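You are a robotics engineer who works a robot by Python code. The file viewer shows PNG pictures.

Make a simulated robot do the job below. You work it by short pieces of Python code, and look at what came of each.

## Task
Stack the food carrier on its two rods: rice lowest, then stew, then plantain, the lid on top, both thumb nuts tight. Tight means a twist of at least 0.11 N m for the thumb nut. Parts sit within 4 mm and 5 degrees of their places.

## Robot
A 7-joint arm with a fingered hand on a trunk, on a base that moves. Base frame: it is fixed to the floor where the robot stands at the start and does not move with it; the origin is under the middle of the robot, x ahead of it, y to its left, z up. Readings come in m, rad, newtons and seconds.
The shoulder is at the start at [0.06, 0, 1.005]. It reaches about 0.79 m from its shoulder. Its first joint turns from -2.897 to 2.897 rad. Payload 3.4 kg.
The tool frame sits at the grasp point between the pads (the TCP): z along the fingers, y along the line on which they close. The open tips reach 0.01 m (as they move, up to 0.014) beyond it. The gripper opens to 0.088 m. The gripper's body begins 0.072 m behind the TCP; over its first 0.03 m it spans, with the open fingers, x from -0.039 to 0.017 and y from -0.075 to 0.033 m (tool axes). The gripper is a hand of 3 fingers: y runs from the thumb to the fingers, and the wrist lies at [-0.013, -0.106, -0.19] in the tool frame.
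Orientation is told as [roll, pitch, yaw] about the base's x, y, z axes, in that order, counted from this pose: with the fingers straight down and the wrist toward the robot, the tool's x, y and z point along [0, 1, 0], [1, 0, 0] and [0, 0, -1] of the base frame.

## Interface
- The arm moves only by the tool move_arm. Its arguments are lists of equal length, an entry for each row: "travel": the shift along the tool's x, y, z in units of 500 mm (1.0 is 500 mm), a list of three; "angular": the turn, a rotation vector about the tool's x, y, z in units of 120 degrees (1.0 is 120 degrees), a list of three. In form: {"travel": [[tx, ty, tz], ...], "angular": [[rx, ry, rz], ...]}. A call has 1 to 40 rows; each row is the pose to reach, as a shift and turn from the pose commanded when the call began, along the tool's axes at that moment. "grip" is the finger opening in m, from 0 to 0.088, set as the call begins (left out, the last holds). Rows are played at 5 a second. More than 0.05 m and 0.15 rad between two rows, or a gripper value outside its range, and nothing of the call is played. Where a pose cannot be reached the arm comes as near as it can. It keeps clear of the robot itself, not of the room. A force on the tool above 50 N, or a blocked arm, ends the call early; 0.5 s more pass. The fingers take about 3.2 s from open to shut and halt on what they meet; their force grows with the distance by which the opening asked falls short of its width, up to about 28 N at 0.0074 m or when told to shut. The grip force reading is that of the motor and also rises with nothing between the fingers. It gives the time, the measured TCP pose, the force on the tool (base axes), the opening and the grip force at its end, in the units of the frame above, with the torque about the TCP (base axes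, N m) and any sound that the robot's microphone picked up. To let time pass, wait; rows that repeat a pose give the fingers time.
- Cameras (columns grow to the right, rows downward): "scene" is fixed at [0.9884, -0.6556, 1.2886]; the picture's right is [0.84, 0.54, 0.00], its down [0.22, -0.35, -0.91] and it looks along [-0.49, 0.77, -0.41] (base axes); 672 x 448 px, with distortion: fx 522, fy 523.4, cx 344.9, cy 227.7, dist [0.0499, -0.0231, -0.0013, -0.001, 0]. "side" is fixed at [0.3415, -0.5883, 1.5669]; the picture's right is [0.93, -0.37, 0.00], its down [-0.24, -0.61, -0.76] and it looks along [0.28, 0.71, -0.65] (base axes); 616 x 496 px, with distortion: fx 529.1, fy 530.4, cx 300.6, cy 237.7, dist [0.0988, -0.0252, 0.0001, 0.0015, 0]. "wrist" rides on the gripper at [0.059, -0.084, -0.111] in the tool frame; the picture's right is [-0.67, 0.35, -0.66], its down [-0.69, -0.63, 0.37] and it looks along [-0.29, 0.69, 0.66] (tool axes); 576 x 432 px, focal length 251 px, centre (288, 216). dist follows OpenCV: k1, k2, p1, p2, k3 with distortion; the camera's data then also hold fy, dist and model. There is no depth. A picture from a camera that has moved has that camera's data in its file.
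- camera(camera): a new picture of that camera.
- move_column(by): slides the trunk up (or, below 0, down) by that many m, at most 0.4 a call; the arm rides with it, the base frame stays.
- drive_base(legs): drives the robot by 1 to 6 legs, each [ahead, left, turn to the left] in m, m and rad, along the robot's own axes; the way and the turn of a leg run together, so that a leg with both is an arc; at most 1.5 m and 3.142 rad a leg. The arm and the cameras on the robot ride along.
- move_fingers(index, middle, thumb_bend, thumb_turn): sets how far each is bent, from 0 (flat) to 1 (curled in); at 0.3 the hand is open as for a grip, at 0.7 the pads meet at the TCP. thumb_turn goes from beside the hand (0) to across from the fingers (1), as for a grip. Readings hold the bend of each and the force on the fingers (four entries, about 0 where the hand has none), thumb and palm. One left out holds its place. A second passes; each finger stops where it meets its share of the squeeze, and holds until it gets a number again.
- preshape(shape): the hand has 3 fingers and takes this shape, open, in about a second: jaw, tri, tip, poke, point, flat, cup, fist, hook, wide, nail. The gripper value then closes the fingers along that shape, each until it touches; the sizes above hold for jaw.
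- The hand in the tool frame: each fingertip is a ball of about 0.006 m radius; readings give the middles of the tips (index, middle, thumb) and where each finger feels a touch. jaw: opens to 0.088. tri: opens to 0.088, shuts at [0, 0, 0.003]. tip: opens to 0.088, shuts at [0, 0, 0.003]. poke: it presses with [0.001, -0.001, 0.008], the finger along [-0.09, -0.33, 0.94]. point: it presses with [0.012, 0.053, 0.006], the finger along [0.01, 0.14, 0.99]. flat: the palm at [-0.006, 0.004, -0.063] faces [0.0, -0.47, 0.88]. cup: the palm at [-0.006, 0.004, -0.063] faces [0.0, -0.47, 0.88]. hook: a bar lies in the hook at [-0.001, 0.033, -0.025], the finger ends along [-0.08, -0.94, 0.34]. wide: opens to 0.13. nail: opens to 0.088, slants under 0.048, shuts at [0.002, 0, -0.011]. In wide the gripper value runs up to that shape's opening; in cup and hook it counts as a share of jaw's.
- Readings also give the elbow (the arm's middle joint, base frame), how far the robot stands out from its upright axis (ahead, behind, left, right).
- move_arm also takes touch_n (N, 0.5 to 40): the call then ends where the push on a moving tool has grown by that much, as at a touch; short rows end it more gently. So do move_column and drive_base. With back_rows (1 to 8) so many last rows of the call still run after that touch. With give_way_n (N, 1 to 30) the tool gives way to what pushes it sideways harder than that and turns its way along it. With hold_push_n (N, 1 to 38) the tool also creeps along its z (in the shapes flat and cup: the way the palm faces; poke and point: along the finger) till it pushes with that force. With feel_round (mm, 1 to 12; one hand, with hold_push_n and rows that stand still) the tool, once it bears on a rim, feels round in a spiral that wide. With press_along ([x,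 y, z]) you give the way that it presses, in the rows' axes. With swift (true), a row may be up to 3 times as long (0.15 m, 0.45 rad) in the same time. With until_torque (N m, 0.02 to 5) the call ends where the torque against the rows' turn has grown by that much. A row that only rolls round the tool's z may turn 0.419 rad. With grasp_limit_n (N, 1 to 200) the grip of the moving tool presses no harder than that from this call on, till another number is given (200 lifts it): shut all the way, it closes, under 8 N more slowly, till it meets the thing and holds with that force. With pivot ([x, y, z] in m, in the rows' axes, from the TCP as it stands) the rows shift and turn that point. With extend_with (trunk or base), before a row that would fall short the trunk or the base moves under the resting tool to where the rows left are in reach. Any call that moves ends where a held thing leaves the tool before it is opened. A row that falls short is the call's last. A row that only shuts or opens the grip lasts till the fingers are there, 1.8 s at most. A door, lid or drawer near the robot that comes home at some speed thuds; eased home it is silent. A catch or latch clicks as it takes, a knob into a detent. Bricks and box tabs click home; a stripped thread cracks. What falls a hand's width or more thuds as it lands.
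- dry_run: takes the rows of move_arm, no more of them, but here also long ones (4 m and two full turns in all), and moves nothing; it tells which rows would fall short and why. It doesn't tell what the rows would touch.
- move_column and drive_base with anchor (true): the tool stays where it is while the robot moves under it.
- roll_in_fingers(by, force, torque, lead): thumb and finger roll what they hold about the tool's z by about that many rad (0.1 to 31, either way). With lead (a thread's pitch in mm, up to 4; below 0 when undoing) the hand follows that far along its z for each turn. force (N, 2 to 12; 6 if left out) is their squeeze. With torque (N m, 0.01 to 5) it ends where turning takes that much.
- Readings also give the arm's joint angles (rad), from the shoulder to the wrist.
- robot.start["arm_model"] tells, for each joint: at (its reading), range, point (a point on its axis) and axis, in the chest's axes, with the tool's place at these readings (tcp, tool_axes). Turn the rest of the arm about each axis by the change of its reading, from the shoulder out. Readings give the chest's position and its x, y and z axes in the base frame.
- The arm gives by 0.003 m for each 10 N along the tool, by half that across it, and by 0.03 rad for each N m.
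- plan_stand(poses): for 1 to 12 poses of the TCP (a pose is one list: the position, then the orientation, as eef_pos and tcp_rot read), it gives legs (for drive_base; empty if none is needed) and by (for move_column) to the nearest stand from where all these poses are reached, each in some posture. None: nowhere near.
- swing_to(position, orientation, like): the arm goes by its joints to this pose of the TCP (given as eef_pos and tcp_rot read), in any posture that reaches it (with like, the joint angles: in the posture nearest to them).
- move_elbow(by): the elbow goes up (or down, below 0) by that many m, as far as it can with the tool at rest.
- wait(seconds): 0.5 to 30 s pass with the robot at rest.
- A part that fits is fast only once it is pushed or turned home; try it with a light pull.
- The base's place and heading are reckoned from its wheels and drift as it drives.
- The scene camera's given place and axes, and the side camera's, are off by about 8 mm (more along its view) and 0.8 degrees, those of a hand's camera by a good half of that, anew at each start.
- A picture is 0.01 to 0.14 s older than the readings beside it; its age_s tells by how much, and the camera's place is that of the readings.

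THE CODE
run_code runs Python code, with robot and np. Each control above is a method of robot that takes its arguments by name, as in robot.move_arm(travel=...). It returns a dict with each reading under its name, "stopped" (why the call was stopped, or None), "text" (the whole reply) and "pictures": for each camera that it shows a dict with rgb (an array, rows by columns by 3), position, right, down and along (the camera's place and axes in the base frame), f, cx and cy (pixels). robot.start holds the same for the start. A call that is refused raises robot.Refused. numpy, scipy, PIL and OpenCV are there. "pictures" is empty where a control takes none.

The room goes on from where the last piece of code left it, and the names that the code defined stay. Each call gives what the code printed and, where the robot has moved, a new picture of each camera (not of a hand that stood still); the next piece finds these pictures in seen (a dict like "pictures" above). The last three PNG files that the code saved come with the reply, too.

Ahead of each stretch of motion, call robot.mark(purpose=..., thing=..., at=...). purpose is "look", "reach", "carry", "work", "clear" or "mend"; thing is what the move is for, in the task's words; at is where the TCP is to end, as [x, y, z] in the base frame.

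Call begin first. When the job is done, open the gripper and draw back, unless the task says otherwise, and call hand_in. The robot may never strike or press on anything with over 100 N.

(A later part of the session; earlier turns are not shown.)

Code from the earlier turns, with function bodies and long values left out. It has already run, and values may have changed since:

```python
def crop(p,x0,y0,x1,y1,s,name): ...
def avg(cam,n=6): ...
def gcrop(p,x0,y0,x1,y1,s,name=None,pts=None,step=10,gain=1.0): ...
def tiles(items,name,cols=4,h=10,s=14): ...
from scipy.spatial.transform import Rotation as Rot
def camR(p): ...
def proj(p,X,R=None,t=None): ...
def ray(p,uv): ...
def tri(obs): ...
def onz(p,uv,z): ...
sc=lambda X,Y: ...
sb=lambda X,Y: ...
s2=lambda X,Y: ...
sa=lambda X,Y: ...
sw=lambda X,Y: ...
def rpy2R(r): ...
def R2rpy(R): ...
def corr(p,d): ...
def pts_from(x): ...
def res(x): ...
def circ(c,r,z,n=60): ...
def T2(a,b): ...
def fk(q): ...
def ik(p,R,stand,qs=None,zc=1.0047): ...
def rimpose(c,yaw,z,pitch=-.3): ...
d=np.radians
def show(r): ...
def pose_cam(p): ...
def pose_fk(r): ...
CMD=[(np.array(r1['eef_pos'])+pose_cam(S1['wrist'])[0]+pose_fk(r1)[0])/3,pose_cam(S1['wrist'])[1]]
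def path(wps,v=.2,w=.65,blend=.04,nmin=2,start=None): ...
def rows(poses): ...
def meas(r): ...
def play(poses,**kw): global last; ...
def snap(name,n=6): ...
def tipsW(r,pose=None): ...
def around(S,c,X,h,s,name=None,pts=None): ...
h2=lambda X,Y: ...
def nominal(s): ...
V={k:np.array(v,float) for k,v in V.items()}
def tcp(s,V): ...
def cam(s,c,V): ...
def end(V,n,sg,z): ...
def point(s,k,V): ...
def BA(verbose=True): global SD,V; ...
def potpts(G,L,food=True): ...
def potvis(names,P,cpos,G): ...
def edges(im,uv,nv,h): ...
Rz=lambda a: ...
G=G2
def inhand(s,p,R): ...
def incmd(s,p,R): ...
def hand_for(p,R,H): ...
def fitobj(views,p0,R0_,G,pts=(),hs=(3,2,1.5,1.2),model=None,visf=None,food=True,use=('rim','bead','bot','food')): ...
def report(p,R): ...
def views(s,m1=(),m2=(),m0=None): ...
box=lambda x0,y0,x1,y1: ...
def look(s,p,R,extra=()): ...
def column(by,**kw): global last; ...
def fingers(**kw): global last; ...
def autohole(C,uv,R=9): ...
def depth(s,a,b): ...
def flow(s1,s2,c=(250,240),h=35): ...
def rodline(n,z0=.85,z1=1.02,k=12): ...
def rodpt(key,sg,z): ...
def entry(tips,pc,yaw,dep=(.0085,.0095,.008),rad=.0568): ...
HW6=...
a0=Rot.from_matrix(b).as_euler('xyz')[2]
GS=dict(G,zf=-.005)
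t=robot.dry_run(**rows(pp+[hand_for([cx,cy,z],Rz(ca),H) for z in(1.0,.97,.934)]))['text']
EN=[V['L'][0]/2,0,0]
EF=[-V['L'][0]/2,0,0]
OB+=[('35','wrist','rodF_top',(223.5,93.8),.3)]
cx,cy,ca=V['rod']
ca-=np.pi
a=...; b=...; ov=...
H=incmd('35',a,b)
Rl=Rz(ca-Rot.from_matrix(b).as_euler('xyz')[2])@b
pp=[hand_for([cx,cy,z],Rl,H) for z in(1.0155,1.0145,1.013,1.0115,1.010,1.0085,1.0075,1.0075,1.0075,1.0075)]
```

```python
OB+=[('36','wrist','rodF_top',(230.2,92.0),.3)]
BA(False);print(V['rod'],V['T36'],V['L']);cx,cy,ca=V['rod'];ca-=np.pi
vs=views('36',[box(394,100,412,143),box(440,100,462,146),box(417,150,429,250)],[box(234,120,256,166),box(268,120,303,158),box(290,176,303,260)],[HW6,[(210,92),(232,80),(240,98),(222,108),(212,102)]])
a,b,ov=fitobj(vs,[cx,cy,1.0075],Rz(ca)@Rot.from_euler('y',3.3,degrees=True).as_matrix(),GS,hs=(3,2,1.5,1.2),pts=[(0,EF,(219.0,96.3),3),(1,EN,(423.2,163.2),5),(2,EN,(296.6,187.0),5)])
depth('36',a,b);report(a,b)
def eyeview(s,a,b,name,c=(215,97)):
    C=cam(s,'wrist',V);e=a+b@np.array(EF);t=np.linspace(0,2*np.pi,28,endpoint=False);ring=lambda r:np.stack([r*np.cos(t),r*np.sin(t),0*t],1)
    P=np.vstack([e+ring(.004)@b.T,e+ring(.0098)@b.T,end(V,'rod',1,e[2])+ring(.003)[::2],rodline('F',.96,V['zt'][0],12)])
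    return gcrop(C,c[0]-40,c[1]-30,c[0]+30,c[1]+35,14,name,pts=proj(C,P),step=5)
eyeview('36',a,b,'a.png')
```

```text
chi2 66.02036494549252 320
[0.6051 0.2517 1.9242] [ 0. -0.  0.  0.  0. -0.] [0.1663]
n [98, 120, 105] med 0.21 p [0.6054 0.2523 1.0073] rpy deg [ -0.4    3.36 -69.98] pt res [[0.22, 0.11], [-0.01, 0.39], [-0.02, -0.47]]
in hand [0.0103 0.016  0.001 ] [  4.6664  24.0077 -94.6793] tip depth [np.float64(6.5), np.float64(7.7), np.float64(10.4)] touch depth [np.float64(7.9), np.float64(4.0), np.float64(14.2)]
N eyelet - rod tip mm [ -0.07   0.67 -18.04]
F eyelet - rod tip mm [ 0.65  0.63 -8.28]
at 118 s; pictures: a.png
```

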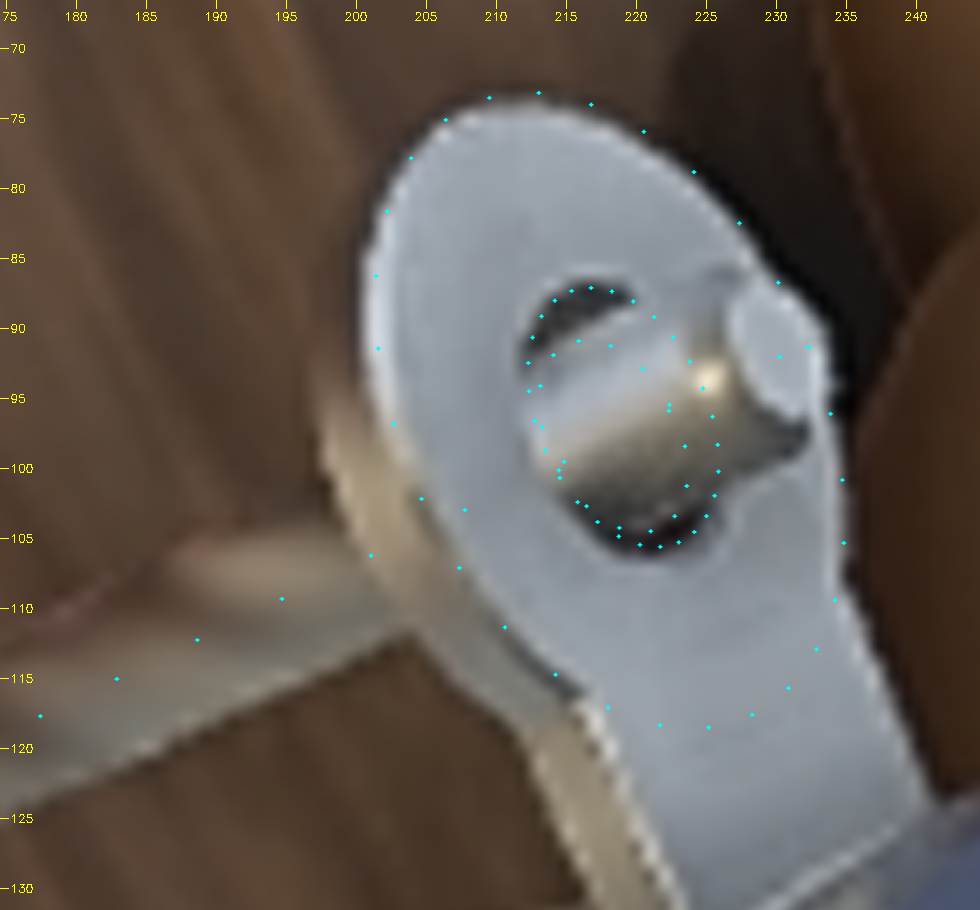

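```python
p_=CMD[0]+[-.0006,-.0006,0]
r=play([((CMD[0]+p_)/2,CMD[1])]+[(p_,CMD[1])]*3);S=snap('37',5);print(flow('35','37',(280,195),25),flow('35','37',(250,225),25),flow('35','37',(215,125),14))
look('37',np.array([cx,cy,1.0075]),Rz(ca));eyeview('37',np.array([cx,cy,1.0075]),Rz(ca),'b.png')
```

```text
stopped None; clock 118.6; eef_pos [0.5948, 0.2372, 1.0136]; tcp_rot [-0.354, 0.115, 0.432]; ft_force [0.3, 0.1, -4.8]; wrist_torque [-0.07, 0.09, -0.01]; gripper_width 0.1015; gripper_force 22.3; bend [0.08, 0.14, 0.32, 0.91]; finger forces [9.3, 12.6, 0.0, 0.1, 22.0, 0.0]; joint angles [-1.504, 1.07, -1.977, 1.588, 0.97, 1.299, -0.543]; chest position [0.178, -0.0282, 0.9478]; {'mean force': [0.33, 0.11, -4.65], 'touch': [[0.0087, 0.0795, -0.0121], [-0.0113, 0.0786, -0.0071], [0.0228, -0.0485, 0.0057]], "joints allow a turn about the tool's z of": [1.745, -1.571], 'stops so far': '1, the hardest at 55 N'}
cmd [0.5948 0.2373 1.0109] [-0.3596  0.1158  0.4326] fk [0.5956 0.2369 1.013 ] 
[ 0.33 -0.37] [ 0.24 -0.53] [ 3.57 -2.95]
eyelet 0 [213.9  99.5]
eyelet 1 [423.2 160.9]
eyelet 2 [296.7 184.5]
rodF_top 0 [232.1  90.7]
rodN_top 1 [423.6 153.8]
rodN_top 2 [296.7 178.7]
at 119 s; pictures: scene, wrist, side, a.png, b.png
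```

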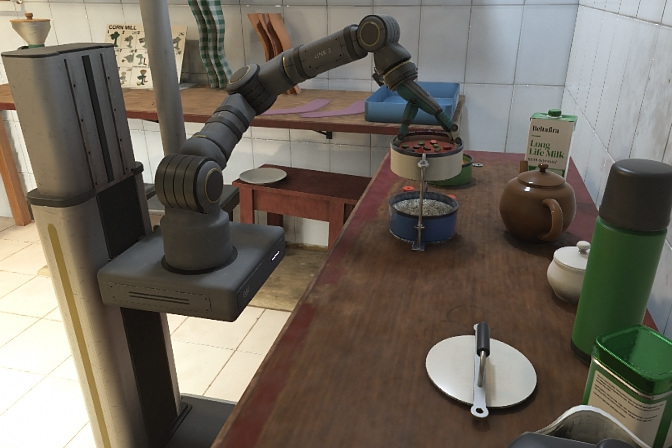

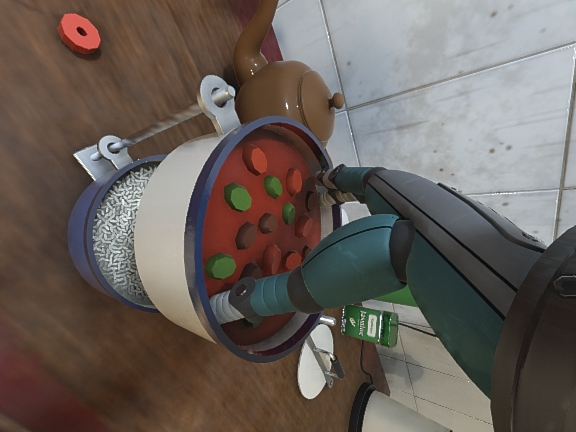

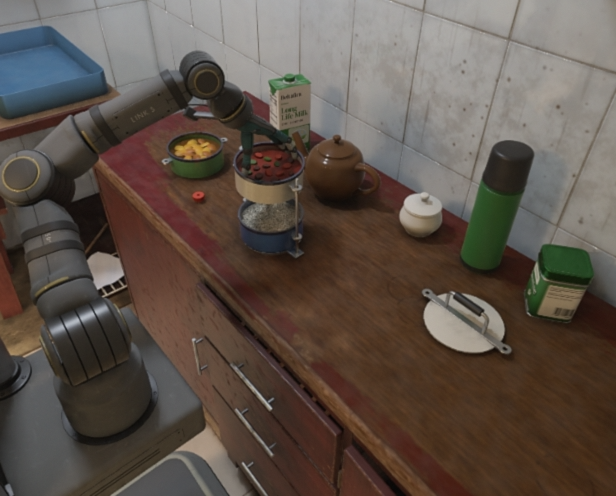

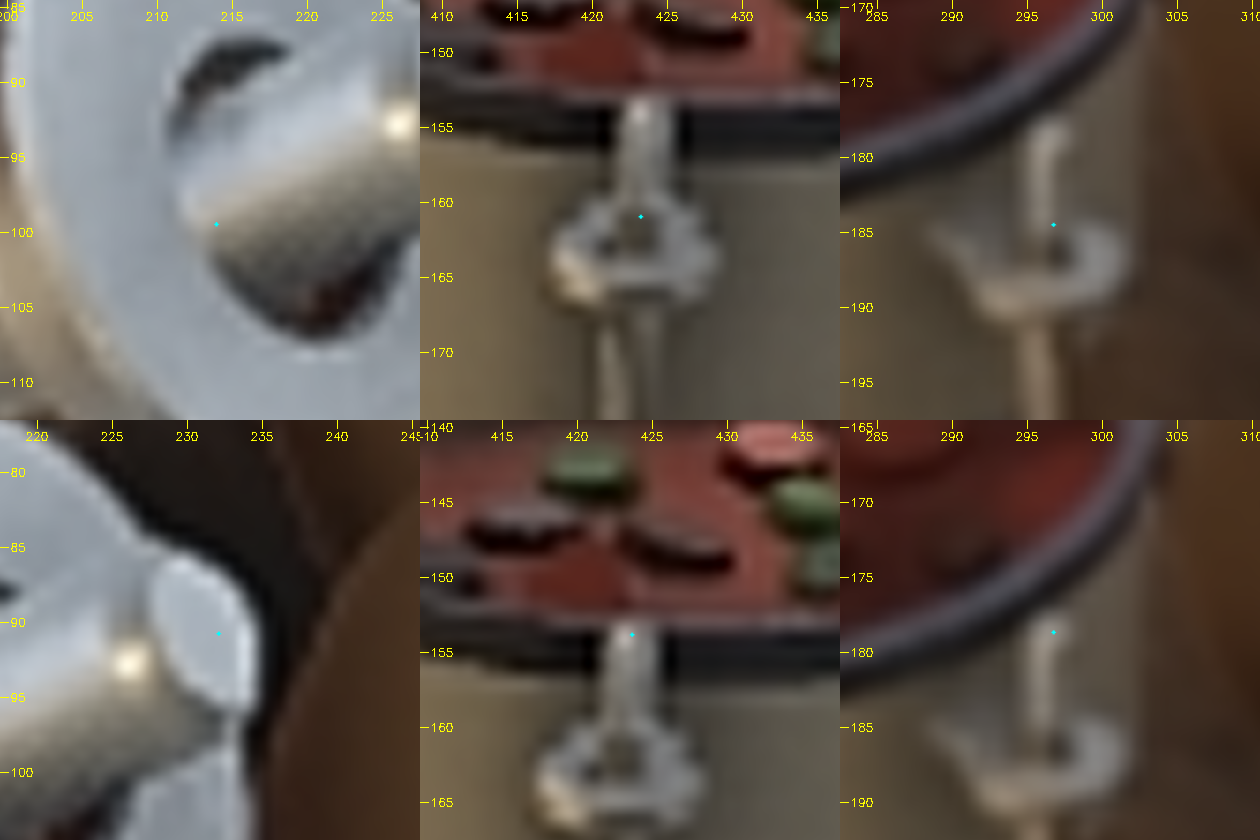

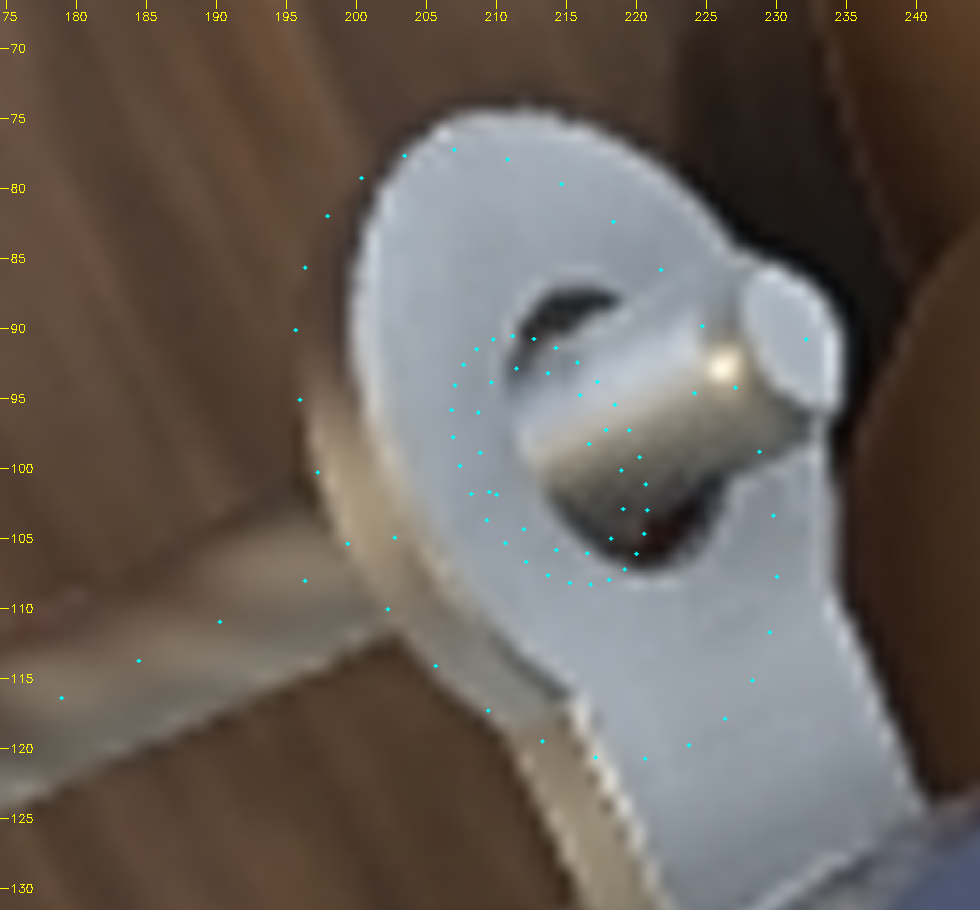

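```python
OB+=[('37','wrist','rodF_top',(231.2,90.8),.3)]
BA(False);cx,cy,ca=V['rod'];ca-=np.pi
vs=views('37',[box(394,100,412,143),box(440,100,462,146),box(417,150,429,250)],[box(234,120,256,166),box(268,120,303,158),box(290,176,303,260)],[HW6,[(210,92),(232,80),(240,98),(222,108),(212,102)]])
a,b,ov=fitobj(vs,a,b,GS,hs=(3,2,1.5,1.2),pts=[(0,EF,(218.3,97.2),3),(1,EN,(422.9,163.0),5),(2,EN,(296.5,187.0),5)])
report(a,b);H=incmd('37',a,b)
pp=path([hand_for([cx,cy,.997],Rz(ca),H)],v=.008,w=.04);pp+=[pp[-1]]*2
r=play(pp);S=snap('38',4);print(flow('37','38',(280,195),25),flow('37','38',(250,225),25),flow('37','38',(217,125),14))
look('38',np.array([cx,cy,.997]),Rz(ca));eyeview('38',np.array([cx,cy,.997]),Rz(ca),'b.png',(225,90))
```

```text
chi2 66.35669519601504 328
n [92, 123, 109] med 0.2 p [0.6049 0.2516 1.0072] rpy deg [ -0.37   2.78 -69.98] pt res [[0.03, -0.08], [-0.11, 0.28], [-0.04, -0.51]]
N eyelet - rod tip mm [ -0.56  -0.04 -17.37]
F eyelet - rod tip mm [ 0.18  0.03 -9.29]
stopped None; clock 120.9; eef_pos [0.5952, 0.2366, 1.003]; tcp_rot [-0.405, 0.114, 0.429]; ft_force [-0.8, -0.5, -4.3]; wrist_torque [-0.04, 0.06, 0.04]; gripper_width 0.1015; gripper_force 21.8; bend [0.08, 0.14, 0.32, 0.91]; finger forces [10.3, 12.2, 0.1, 0.0, 21.7, 0.0]; joint angles [-1.522, 1.107, -1.969, 1.616, 0.962, 1.264, -0.55]; chest position [0.1779, -0.0282, 0.9478]; {'mean force': [-0.31, 0.25, -4.59], 'touch': [[0.0074, 0.0804, -0.0119], [-0.0102, 0.0775, -0.0072], [0.0226, -0.0481, 0.0045]], "joints allow a turn about the tool's z of": [1.745, -1.745], 'stops so far': '1, the hardest at 55 N'}
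cmd [0.595  0.2375 1.0012] [-0.4089  0.1133  0.4311] fk [0.5962 0.237  1.0029] 
[-0.12 -0.07] [-0.03 -0.16] [-0.03 -0.43]
eyelet 0 [218.5  95.1]
eyelet 1 [422.9 166.6]
eyelet 2 [296.7 189.1]
rodF_top 0 [256.3  80.2]
rodN_top 1 [423.7 153.8]
rodN_top 2 [296.7 178.7]
at 121 s; pictures: scene, wrist, side, a.png, b.png
```

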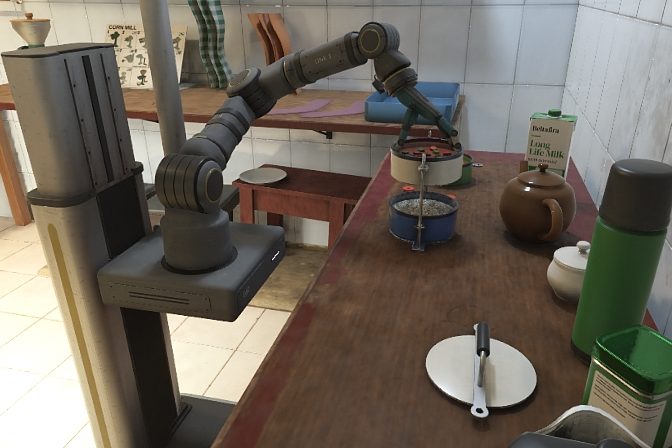

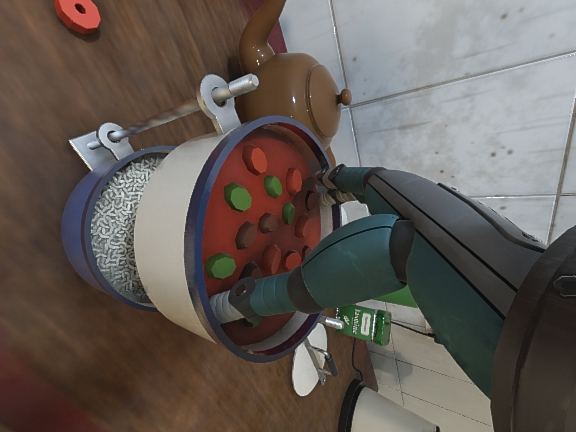

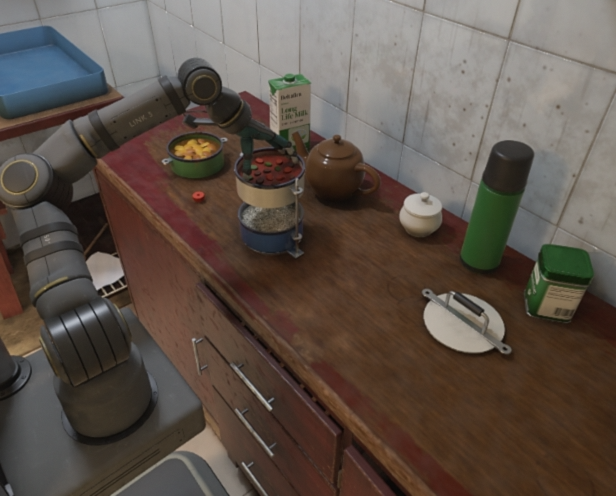

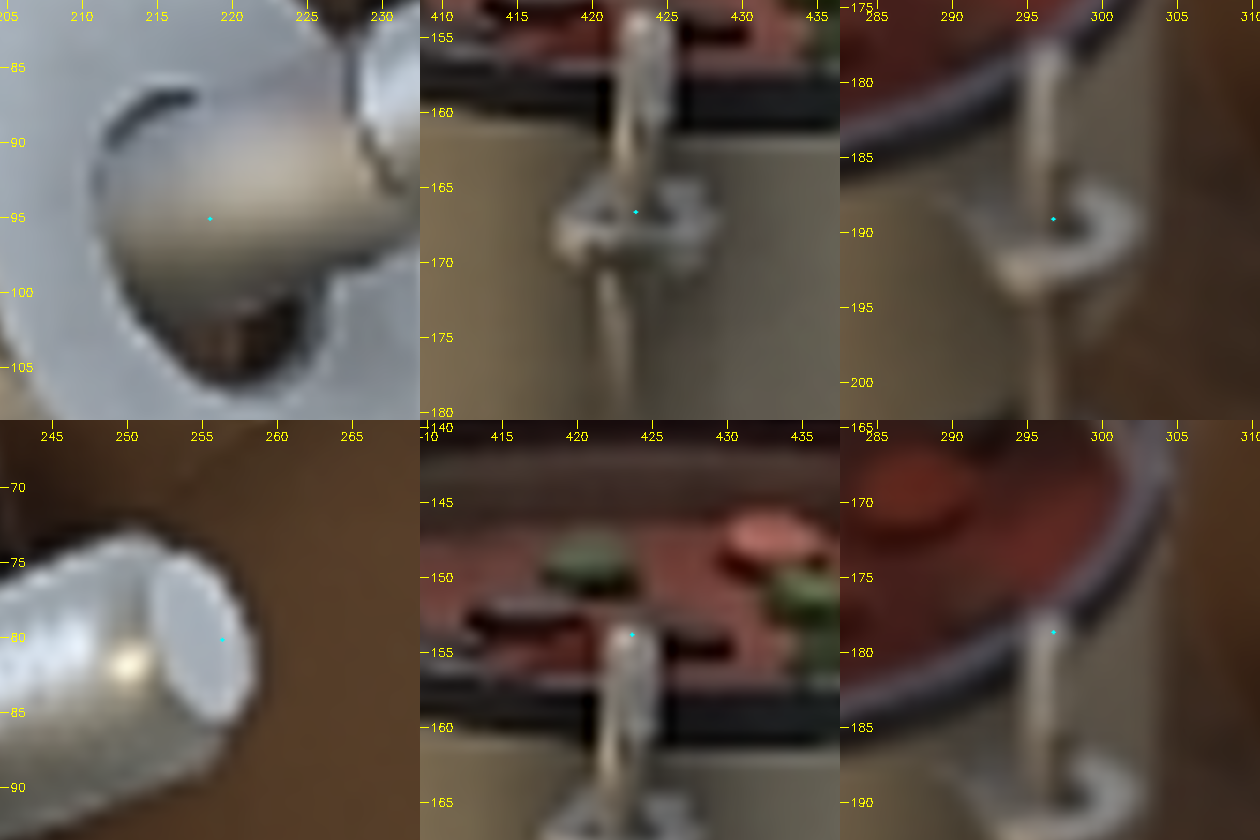

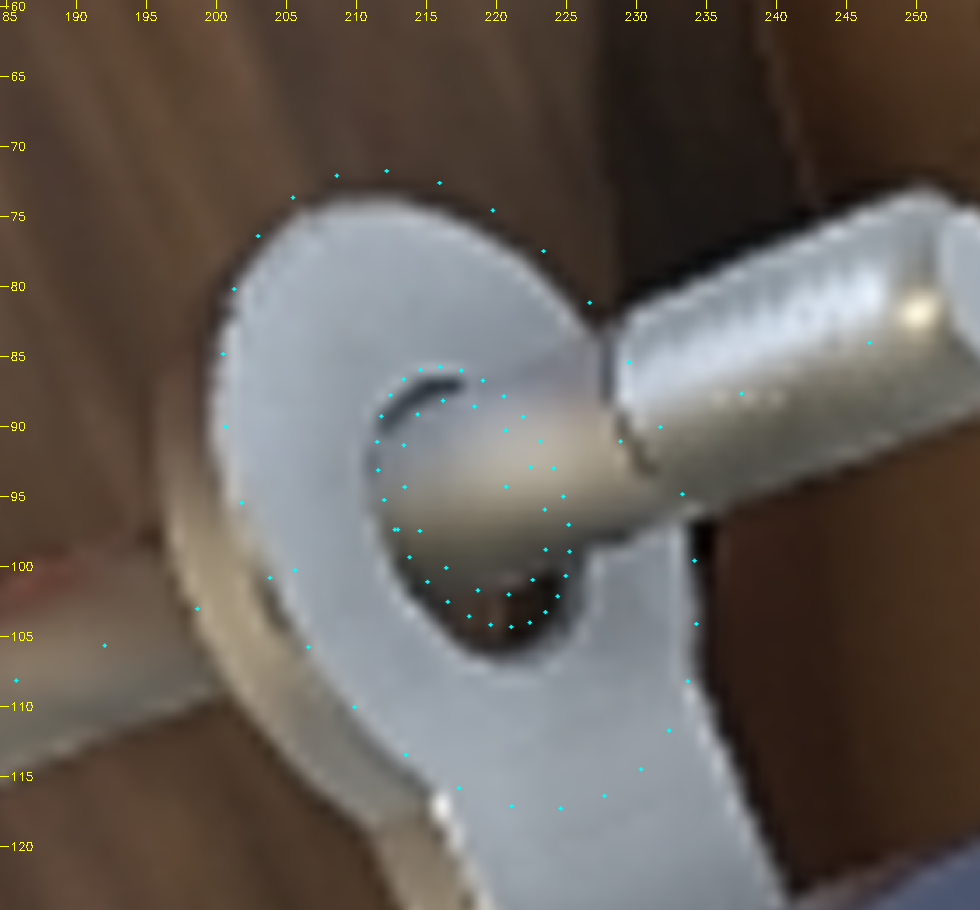

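```python
ok=True
for i,by in enumerate((-.024,-.03)):
    r=column(by);S=snap('39%d'%i,2);f=flow('38','39%d'%i,(217,125),14);print(f)
    if r['stopped'] or abs(f).max()>2.5 or r['ft_force'][2]>-2: ok=False;break
if ok:
    z0=.943
    pp=[hand_for([cx+.0002,cy+.0002,z],Rz(ca-.003),H) for z in(.942,.940,.938,.9362,.9348,.9338,.9333,.9333,.9333)]
    r=play(pp);S=snap('40',4);print(flow('38','40',(217,125),14))
gcrop(S['wrist'],60,20,420,380,3,'a.png',gain=1.2,step=20);gcrop(S['scene'],365,120,485,260,7,'b.png',gain=1.3);gcrop(S['side'],210,140,330,280,7,'c.png',gain=1.3)
```

```text
stopped None; clock 121.8; eef_pos [0.5967, 0.236, 0.9801]; tcp_rot [-0.403, 0.114, 0.428]; ft_force [-0.8, -0.6, -3.5]; wrist_torque [-0.05, 0.06, 0.05]; gripper_width 0.1015; gripper_force 22.1; bend [0.08, 0.14, 0.32, 0.91]; finger forces [10.0, 12.2, 0.0, 0.0, 21.8, 0.1]; joint angles [-1.517, 1.121, -1.977, 1.618, 0.977, 1.272, -0.557]; chest position [0.1777, -0.0276, 0.9248]; {'touch': [[0.0087, 0.0803, -0.0116], [-0.0097, 0.0785, -0.0067], [0.0235, -0.0476, 0.005]], 'stops so far': '1, the hardest at 55 N'}
[0.05 0.31]
stopped None; clock 122.8; eef_pos [0.5955, 0.236, 0.95]; tcp_rot [-0.403, 0.114, 0.428]; ft_force [0.0, 0.4, -4.9]; wrist_torque [-0.09, 0.07, 0.03]; gripper_width 0.1015; gripper_force 21.8; bend [0.08, 0.14, 0.32, 0.91]; finger forces [10.0, 12.2, 0.1, 0.1, 21.8, 0.0]; joint angles [-1.517, 1.117, -1.977, 1.616, 0.974, 1.271, -0.555]; chest position [0.1777, -0.0288, 0.8948]; {'touch': [[0.0083, 0.0799, -0.0117], [-0.0097, 0.0782, -0.0081], [0.0239, -0.0477, 0.0043]], 'stops so far': '1, the hardest at 55 N'}
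[-0.34  0.25]
stopped None; clock 124.7; eef_pos [0.5957, 0.2371, 0.9414]; tcp_rot [-0.4, 0.12, 0.426]; ft_force [1.4, 1.1, 2.1]; wrist_torque [-0.09, 0.32, 0.01]; gripper_width 0.1016; gripper_force 23.4; bend [0.08, 0.14, 0.32, 0.91]; finger forces [9.3, 13.2, 0.0, 0.0, 24.0, 0.1]; joint angles [-1.52, 1.126, -1.96, 1.63, 0.977, 1.26, -0.552]; chest position [0.1776, -0.029, 0.8949]; {'mean force': [1.59, 1.39, 1.64], 'touch': [[0.0096, 0.0803, -0.0109], [-0.0102, 0.0785, -0.0073], [0.0233, -0.0485, 0.0052]], "joints allow a turn about the tool's z of": [1.745, -1.745], 'stops so far': '1, the hardest at 55 N'}
cmd [0.5951 0.2377 0.9375] [-0.4089  0.1133  0.4281] fk [0.5961 0.2369 0.9415] 
[-3.08  0.35]
at 125 s; pictures: scene, wrist, side, a.png, b.png, c.png
```

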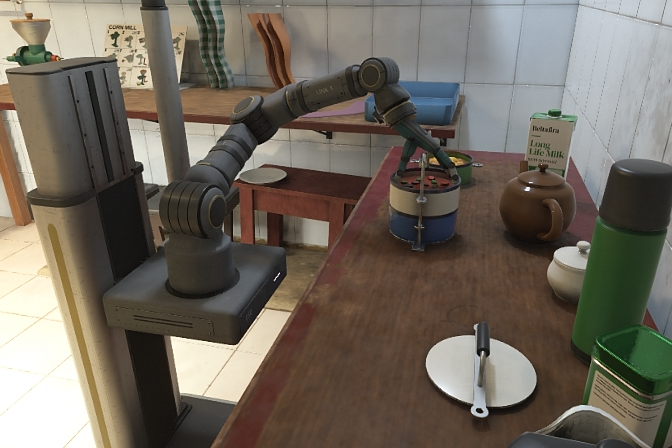

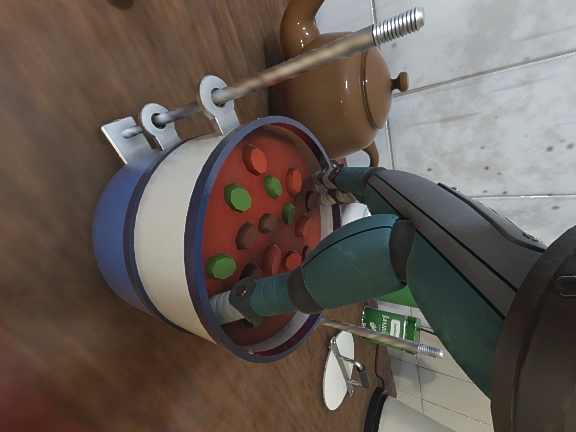

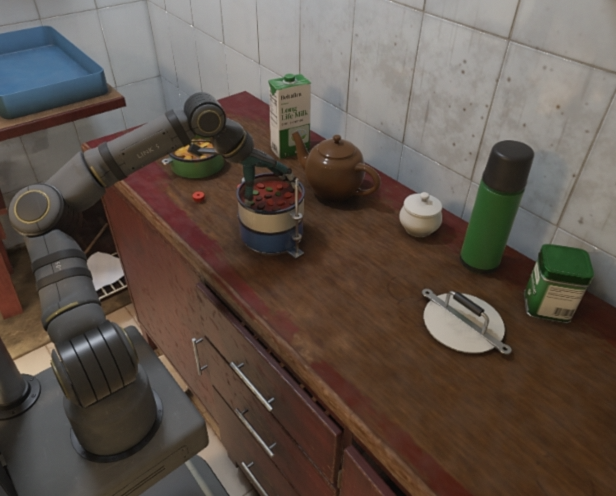

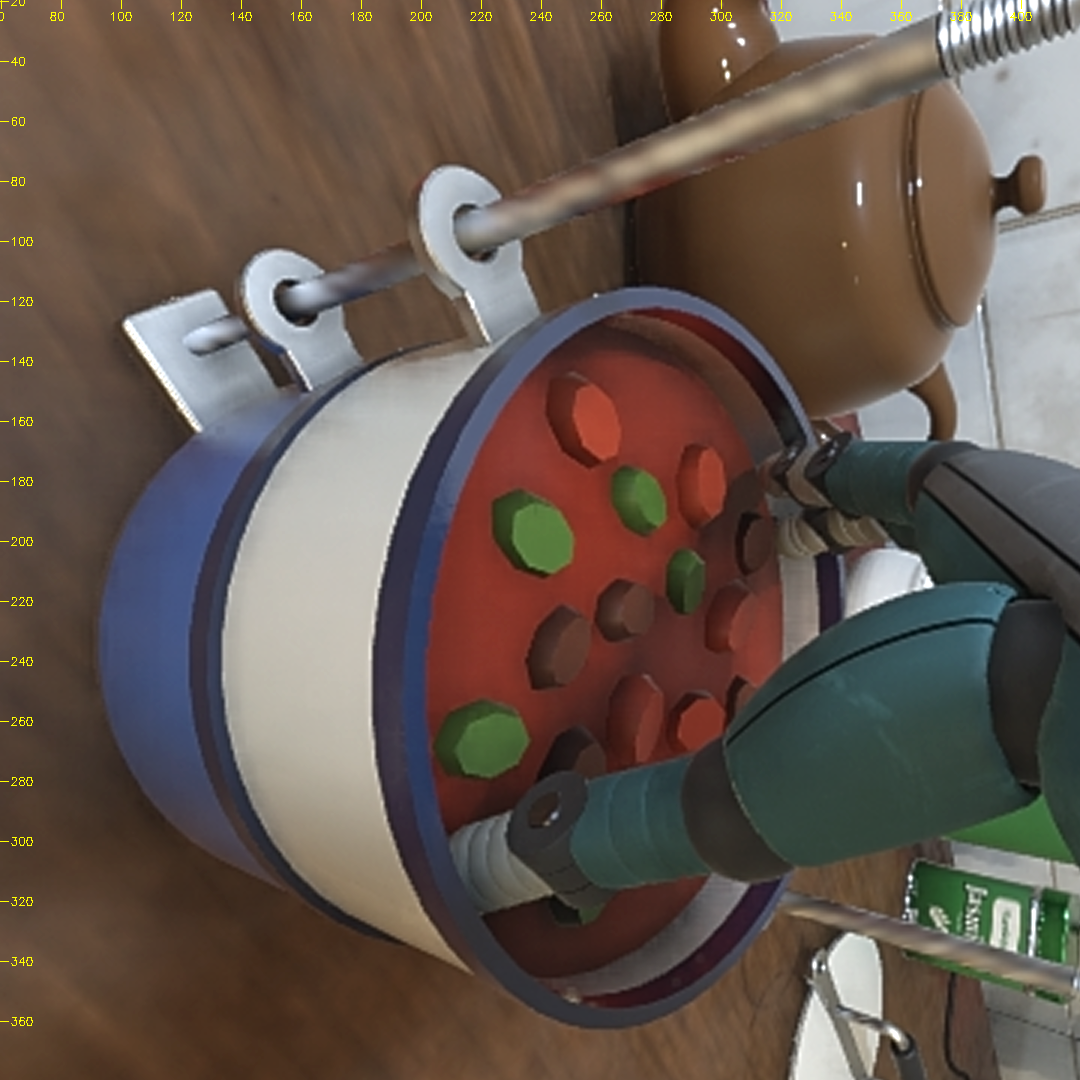

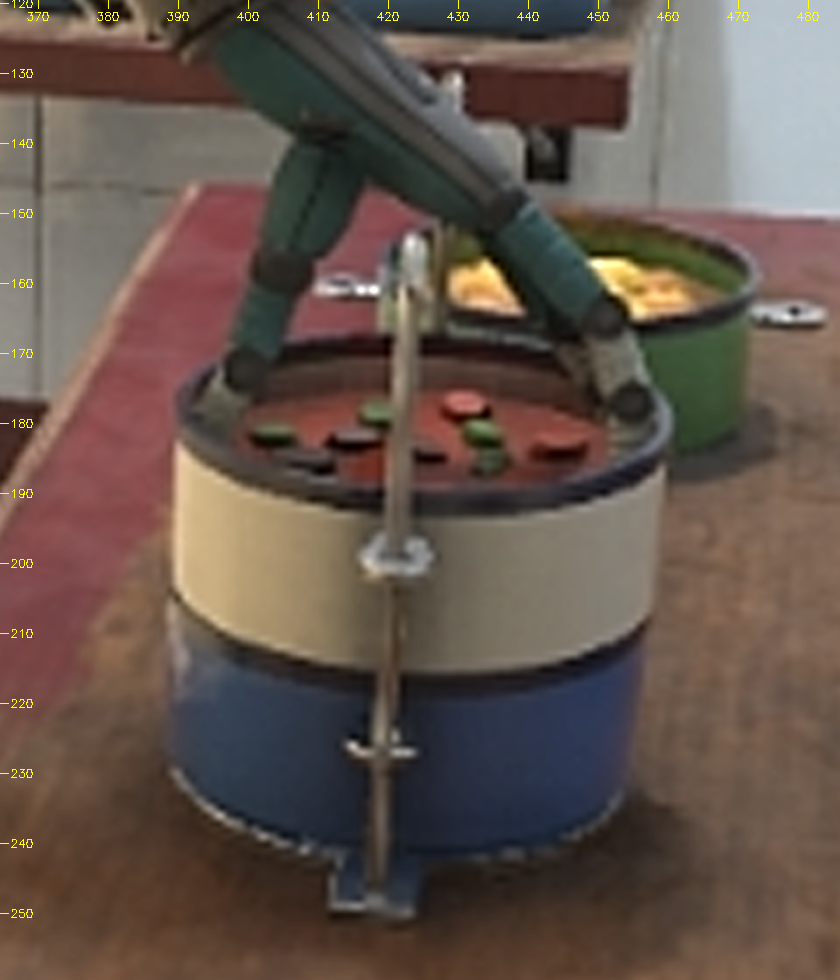

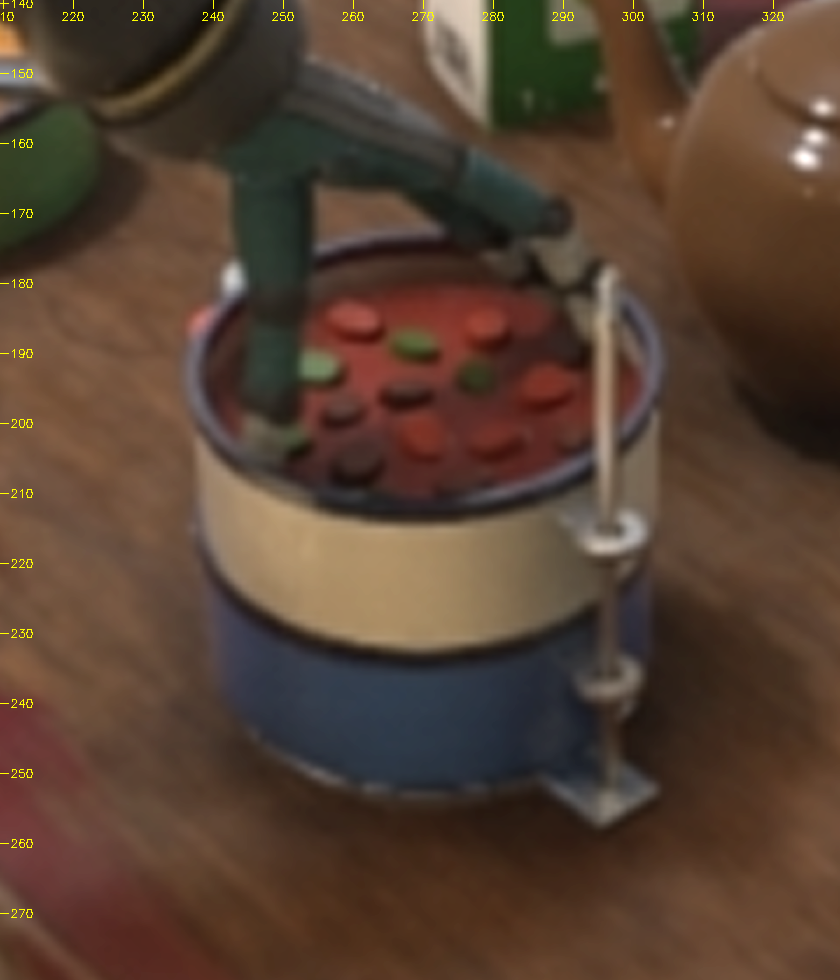

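```python
robot.mark(purpose='clear',thing='stew pot',at=(CMD[0]+[0,0,.11]).tolist())
r=fingers(index=0.055,middle=0.08,thumb_bend=0.27,thumb_turn=1.0)
r=fingers(index=0.125,middle=0.17,thumb_bend=0.6,thumb_turn=1.0)
S=snap('41',4)
gcrop(S['wrist'],60,0,440,380,3,'a.png',gain=1.2,step=20);gcrop(S['scene'],365,120,485,260,7,'b.png',gain=1.3);gcrop(S['side'],210,140,330,280,7,'c.png',gain=1.3)
```

```text
stopped None; clock 125.6; eef_pos [0.5947, 0.2362, 0.941]; tcp_rot [-0.402, 0.114, 0.422]; ft_force [-3.8, -0.5, -4.0]; wrist_torque [0.01, 0.02, -0.14]; gripper_width 0.1026; gripper_force 10.9; bend [0.05, 0.11, 0.33, 1.0]; finger forces [4.5, 8.1, 0.0, 0.1, 9.5, 0.0]; joint angles [-1.527, 1.131, -1.963, 1.644, 0.981, 1.251, -0.548]; chest position [0.1772, -0.029, 0.8948]; {'mean force': [-1.97, 0.3, -0.92], 'touch': [[0.0147, 0.0813, -0.0146], [-0.0085, 0.0818, -0.0027], [0.0006, -0.0467, 0.005]], 'stops so far': '1, the hardest at 55 N'}
[[0.0101, 0.0751, -0.0141], [-0.0057, 0.0757, -0.0074], [0.0038, -0.0411, 0.0026]]
stopped None; clock 126.7; eef_pos [0.5947, 0.2373, 0.9401]; tcp_rot [-0.403, 0.107, 0.429]; ft_force [0.2, 1.1, 2.3]; wrist_torque [0.05, -0.14, 0.04]; gripper_width 0.0882; gripper_force 0.6; bend [0.14, 0.19, 0.33, 1.0]; finger forces [0.1, 2.1, 0.1, 0.0, 0.1, 0.1]; joint angles [-1.532, 1.131, -1.963, 1.648, 0.984, 1.243, -0.555]; chest position [0.1774, -0.0291, 0.8949]; {'mean force': [-1.38, -0.14, -0.21], 'touch': [None, [-0.0084, 0.0704, 0.0069], None], 'stops so far': '1, the hardest at 55 N'}
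[[0.0072, 0.0655, -0.0074], [-0.0117, 0.0641, 0.0012], [-0.0025, -0.036, 0.0021]]
at 127 s; pictures: scene, wrist, side, a.png, b.png, c.png
```

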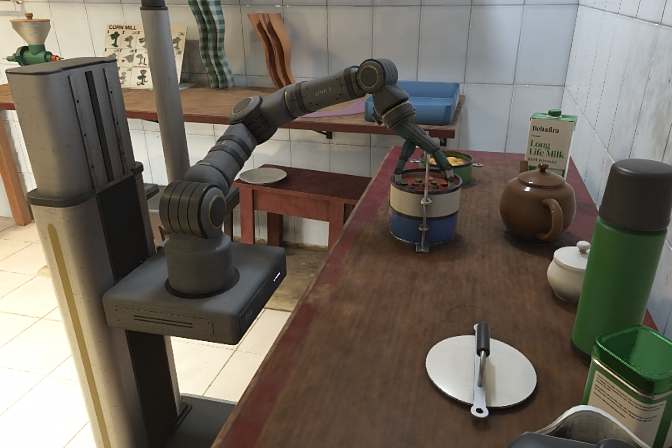

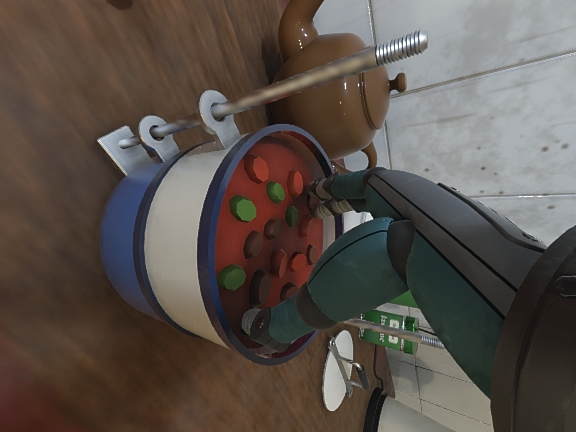

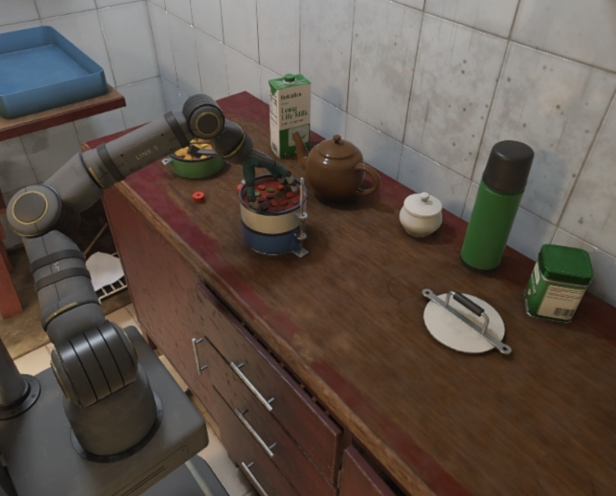

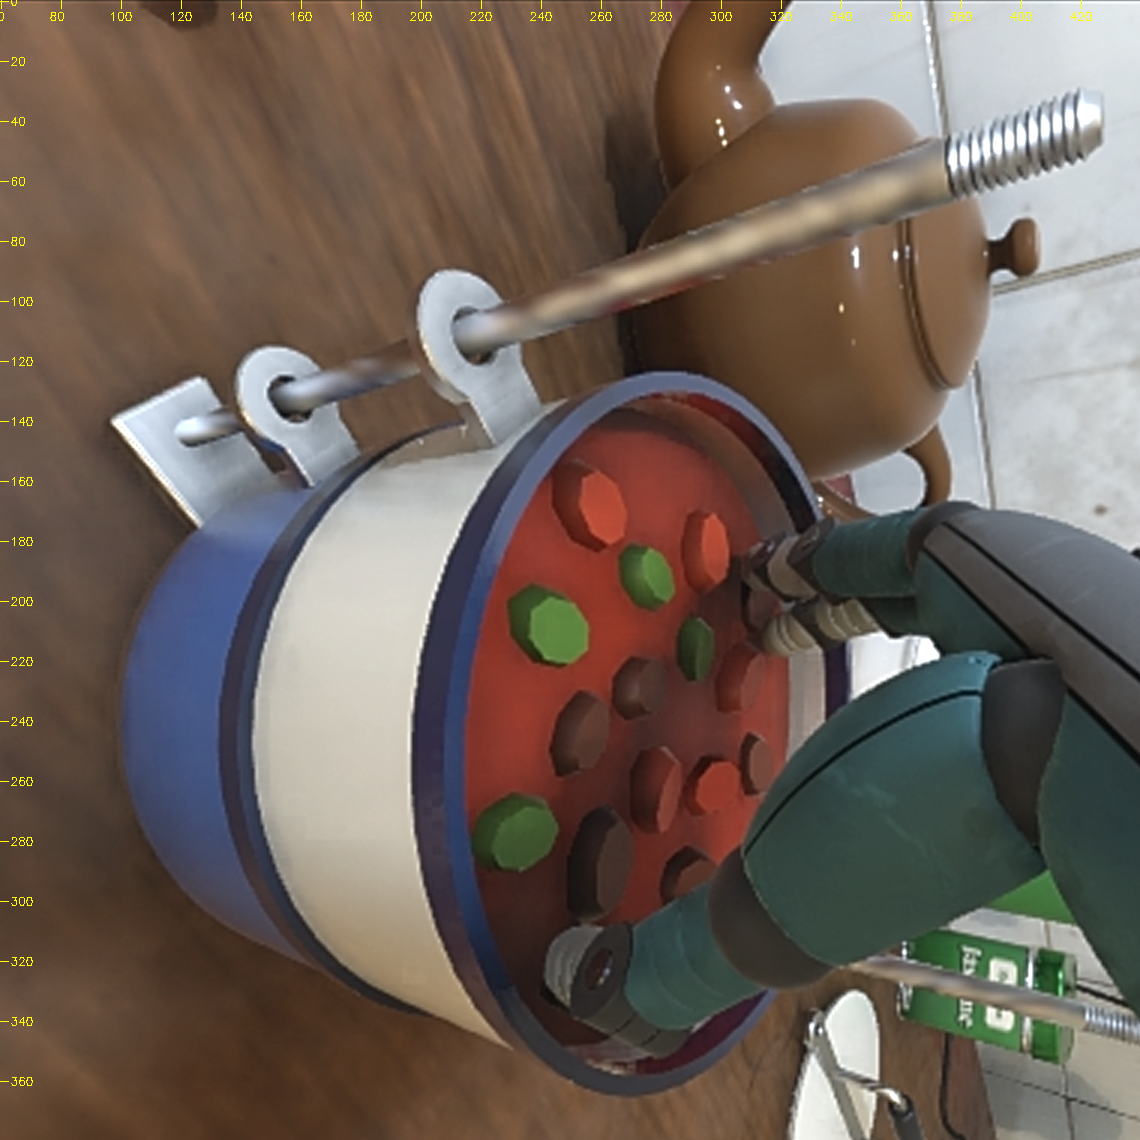

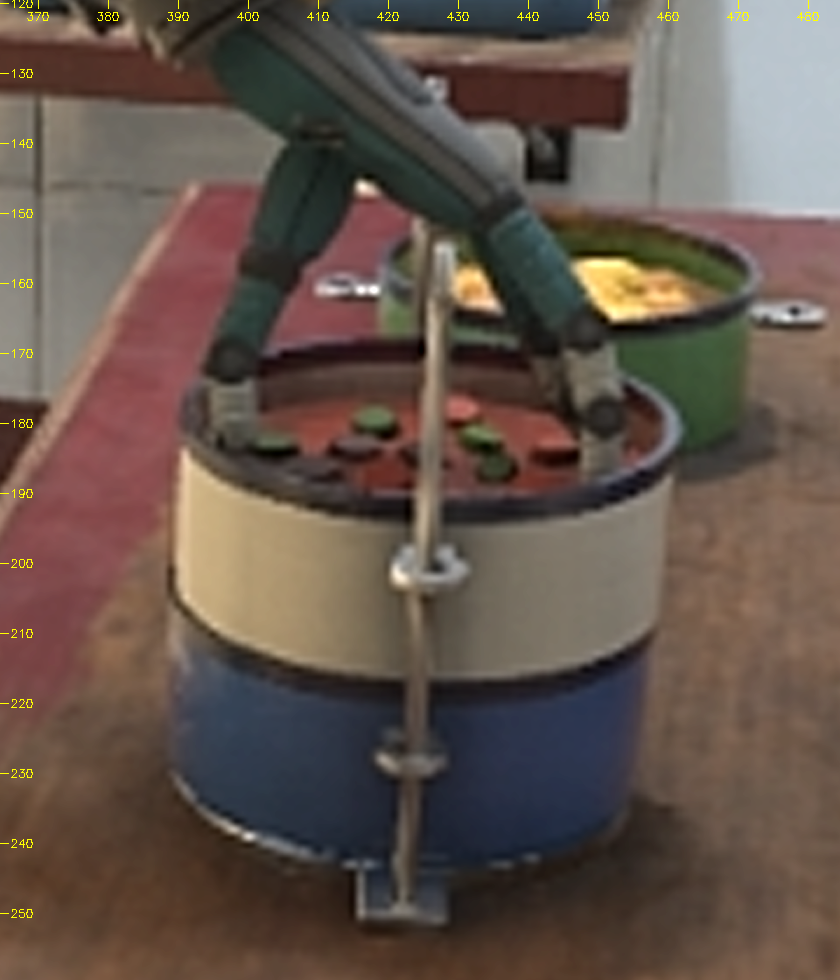

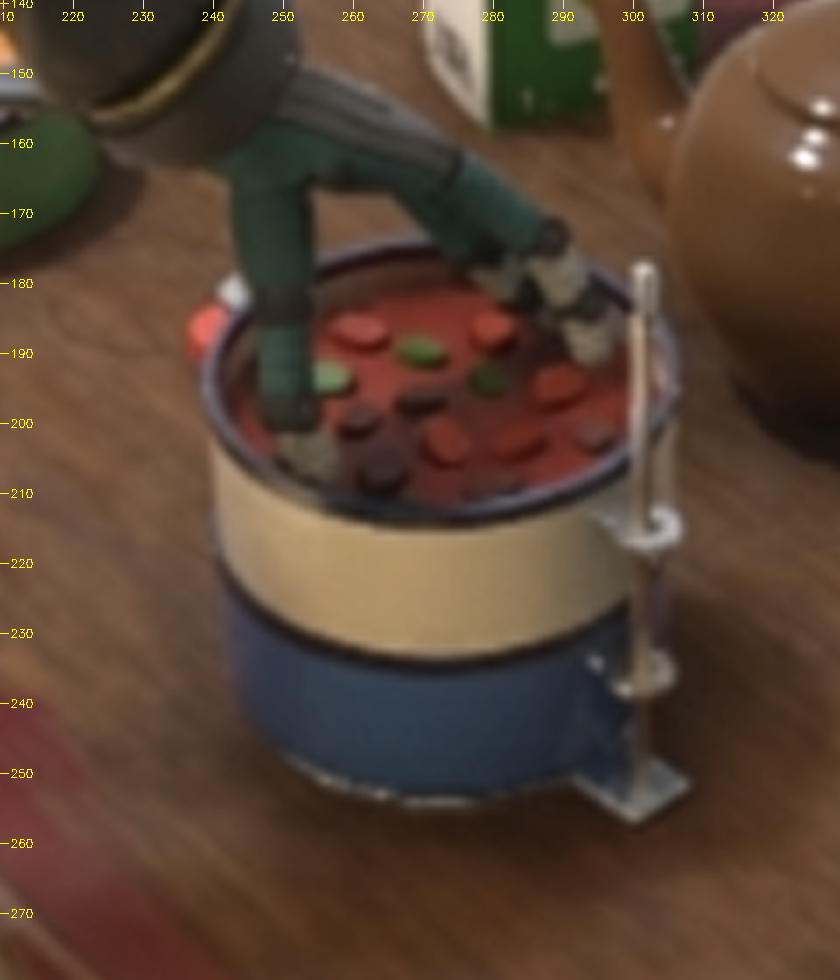

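```python
CMD[0],CMD[1]=tcp('41',V)
r=column(0.11)
pl=np.r_[V['pl'][:2],V['ze']]
for yw in(60,75,90):
    yawE=d(yw);RE=rpy2R([-.35,.1,yawE]);fw=np.array([np.cos(yawE),np.sin(yawE),0]);lf=np.array([-fw[1],fw[0],0])
    pE=pl-fw*.0182+lf*.0022+[0,0,.0032]
    pp=path([([.56,.42,1.05],rpy2R([-.37,.1,(yawE+.43)/2])),(pE+[0,0,.11],RE),(pE+[0,0,.03],RE),(pE,RE)],v=.17)
    print(yw,robot.dry_run(**rows(pp))['text'])
    q,e,js=ik(pE,RE,(.1778,-.029,.315),np.array(r['joint angles']),r['chest position'][2]);print(q.round(2),round(e,3),js[3].round(2),js[5].round(2))
S=snap('42',5)
gcrop(S['wrist'],0,60,360,400,3,'a.png',gain=1.2,step=20);gcrop(S['scene'],375,115,495,260,7,'b.png',gain=1.3);gcrop(S['side'],150,120,330,280,6,'c.png',gain=1.3)
```

```text
stopped None; clock 128.6; eef_pos [0.5949, 0.2378, 1.0489]; tcp_rot [-0.404, 0.111, 0.429]; ft_force [-0.6, 0.6, 0.1]; wrist_torque [0.01, 0.0, -0.01]; gripper_width 0.0892; gripper_force 0.0; bend [0.14, 0.2, 0.33, 1.0]; finger forces [0.0, 0.0, 0.0, 0.0, 0.1, 0.1]; joint angles [-1.529, 1.133, -1.963, 1.648, 0.988, 1.248, -0.557]; chest position [0.1758, -0.0292, 1.0044]; {'stops so far': '1, the hardest at 55 N'}
60 would fall short: row 12, 13 (row 12: the arm is stretched; short by 0.011 m and 0.017 rad; another posture of the arm reaches the last pose; with extend_with the robot looks for a place from which the rows are in reach)
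fingertips at the last pose, as now bent (base frame): [[0.535, 0.633, 0.874], [0.552, 0.62, 0.872], [0.493, 0.538, 0.878]]
[-1.25  1.46 -1.61  0.6   1.28  1.1  -0.17] 0.001 [0.27 0.25 1.03] [0.42 0.52 1.07]
75 every row is in reach
fingertips at the last pose, as now bent (base frame): [[0.522, 0.635, 0.874], [0.542, 0.627, 0.872], [0.507, 0.533, 0.878]]
[-1.33  1.4  -1.5   0.83  1.4   1.   -0.63] 0.0 [0.25 0.25 1.05] [0.44 0.5  1.07]
90 every row is in reach
fingertips at the last pose, as now bent (base frame): [[0.509, 0.634, 0.874], [0.53, 0.631, 0.872], [0.521, 0.531, 0.878]]
[-1.31  1.35 -1.41  0.9   1.54  1.   -1.04] 0.0 [0.26 0.25 1.06] [0.46 0.48 1.07]
at 129 s; pictures: scene, wrist, side, a.png, b.png, c.png
```

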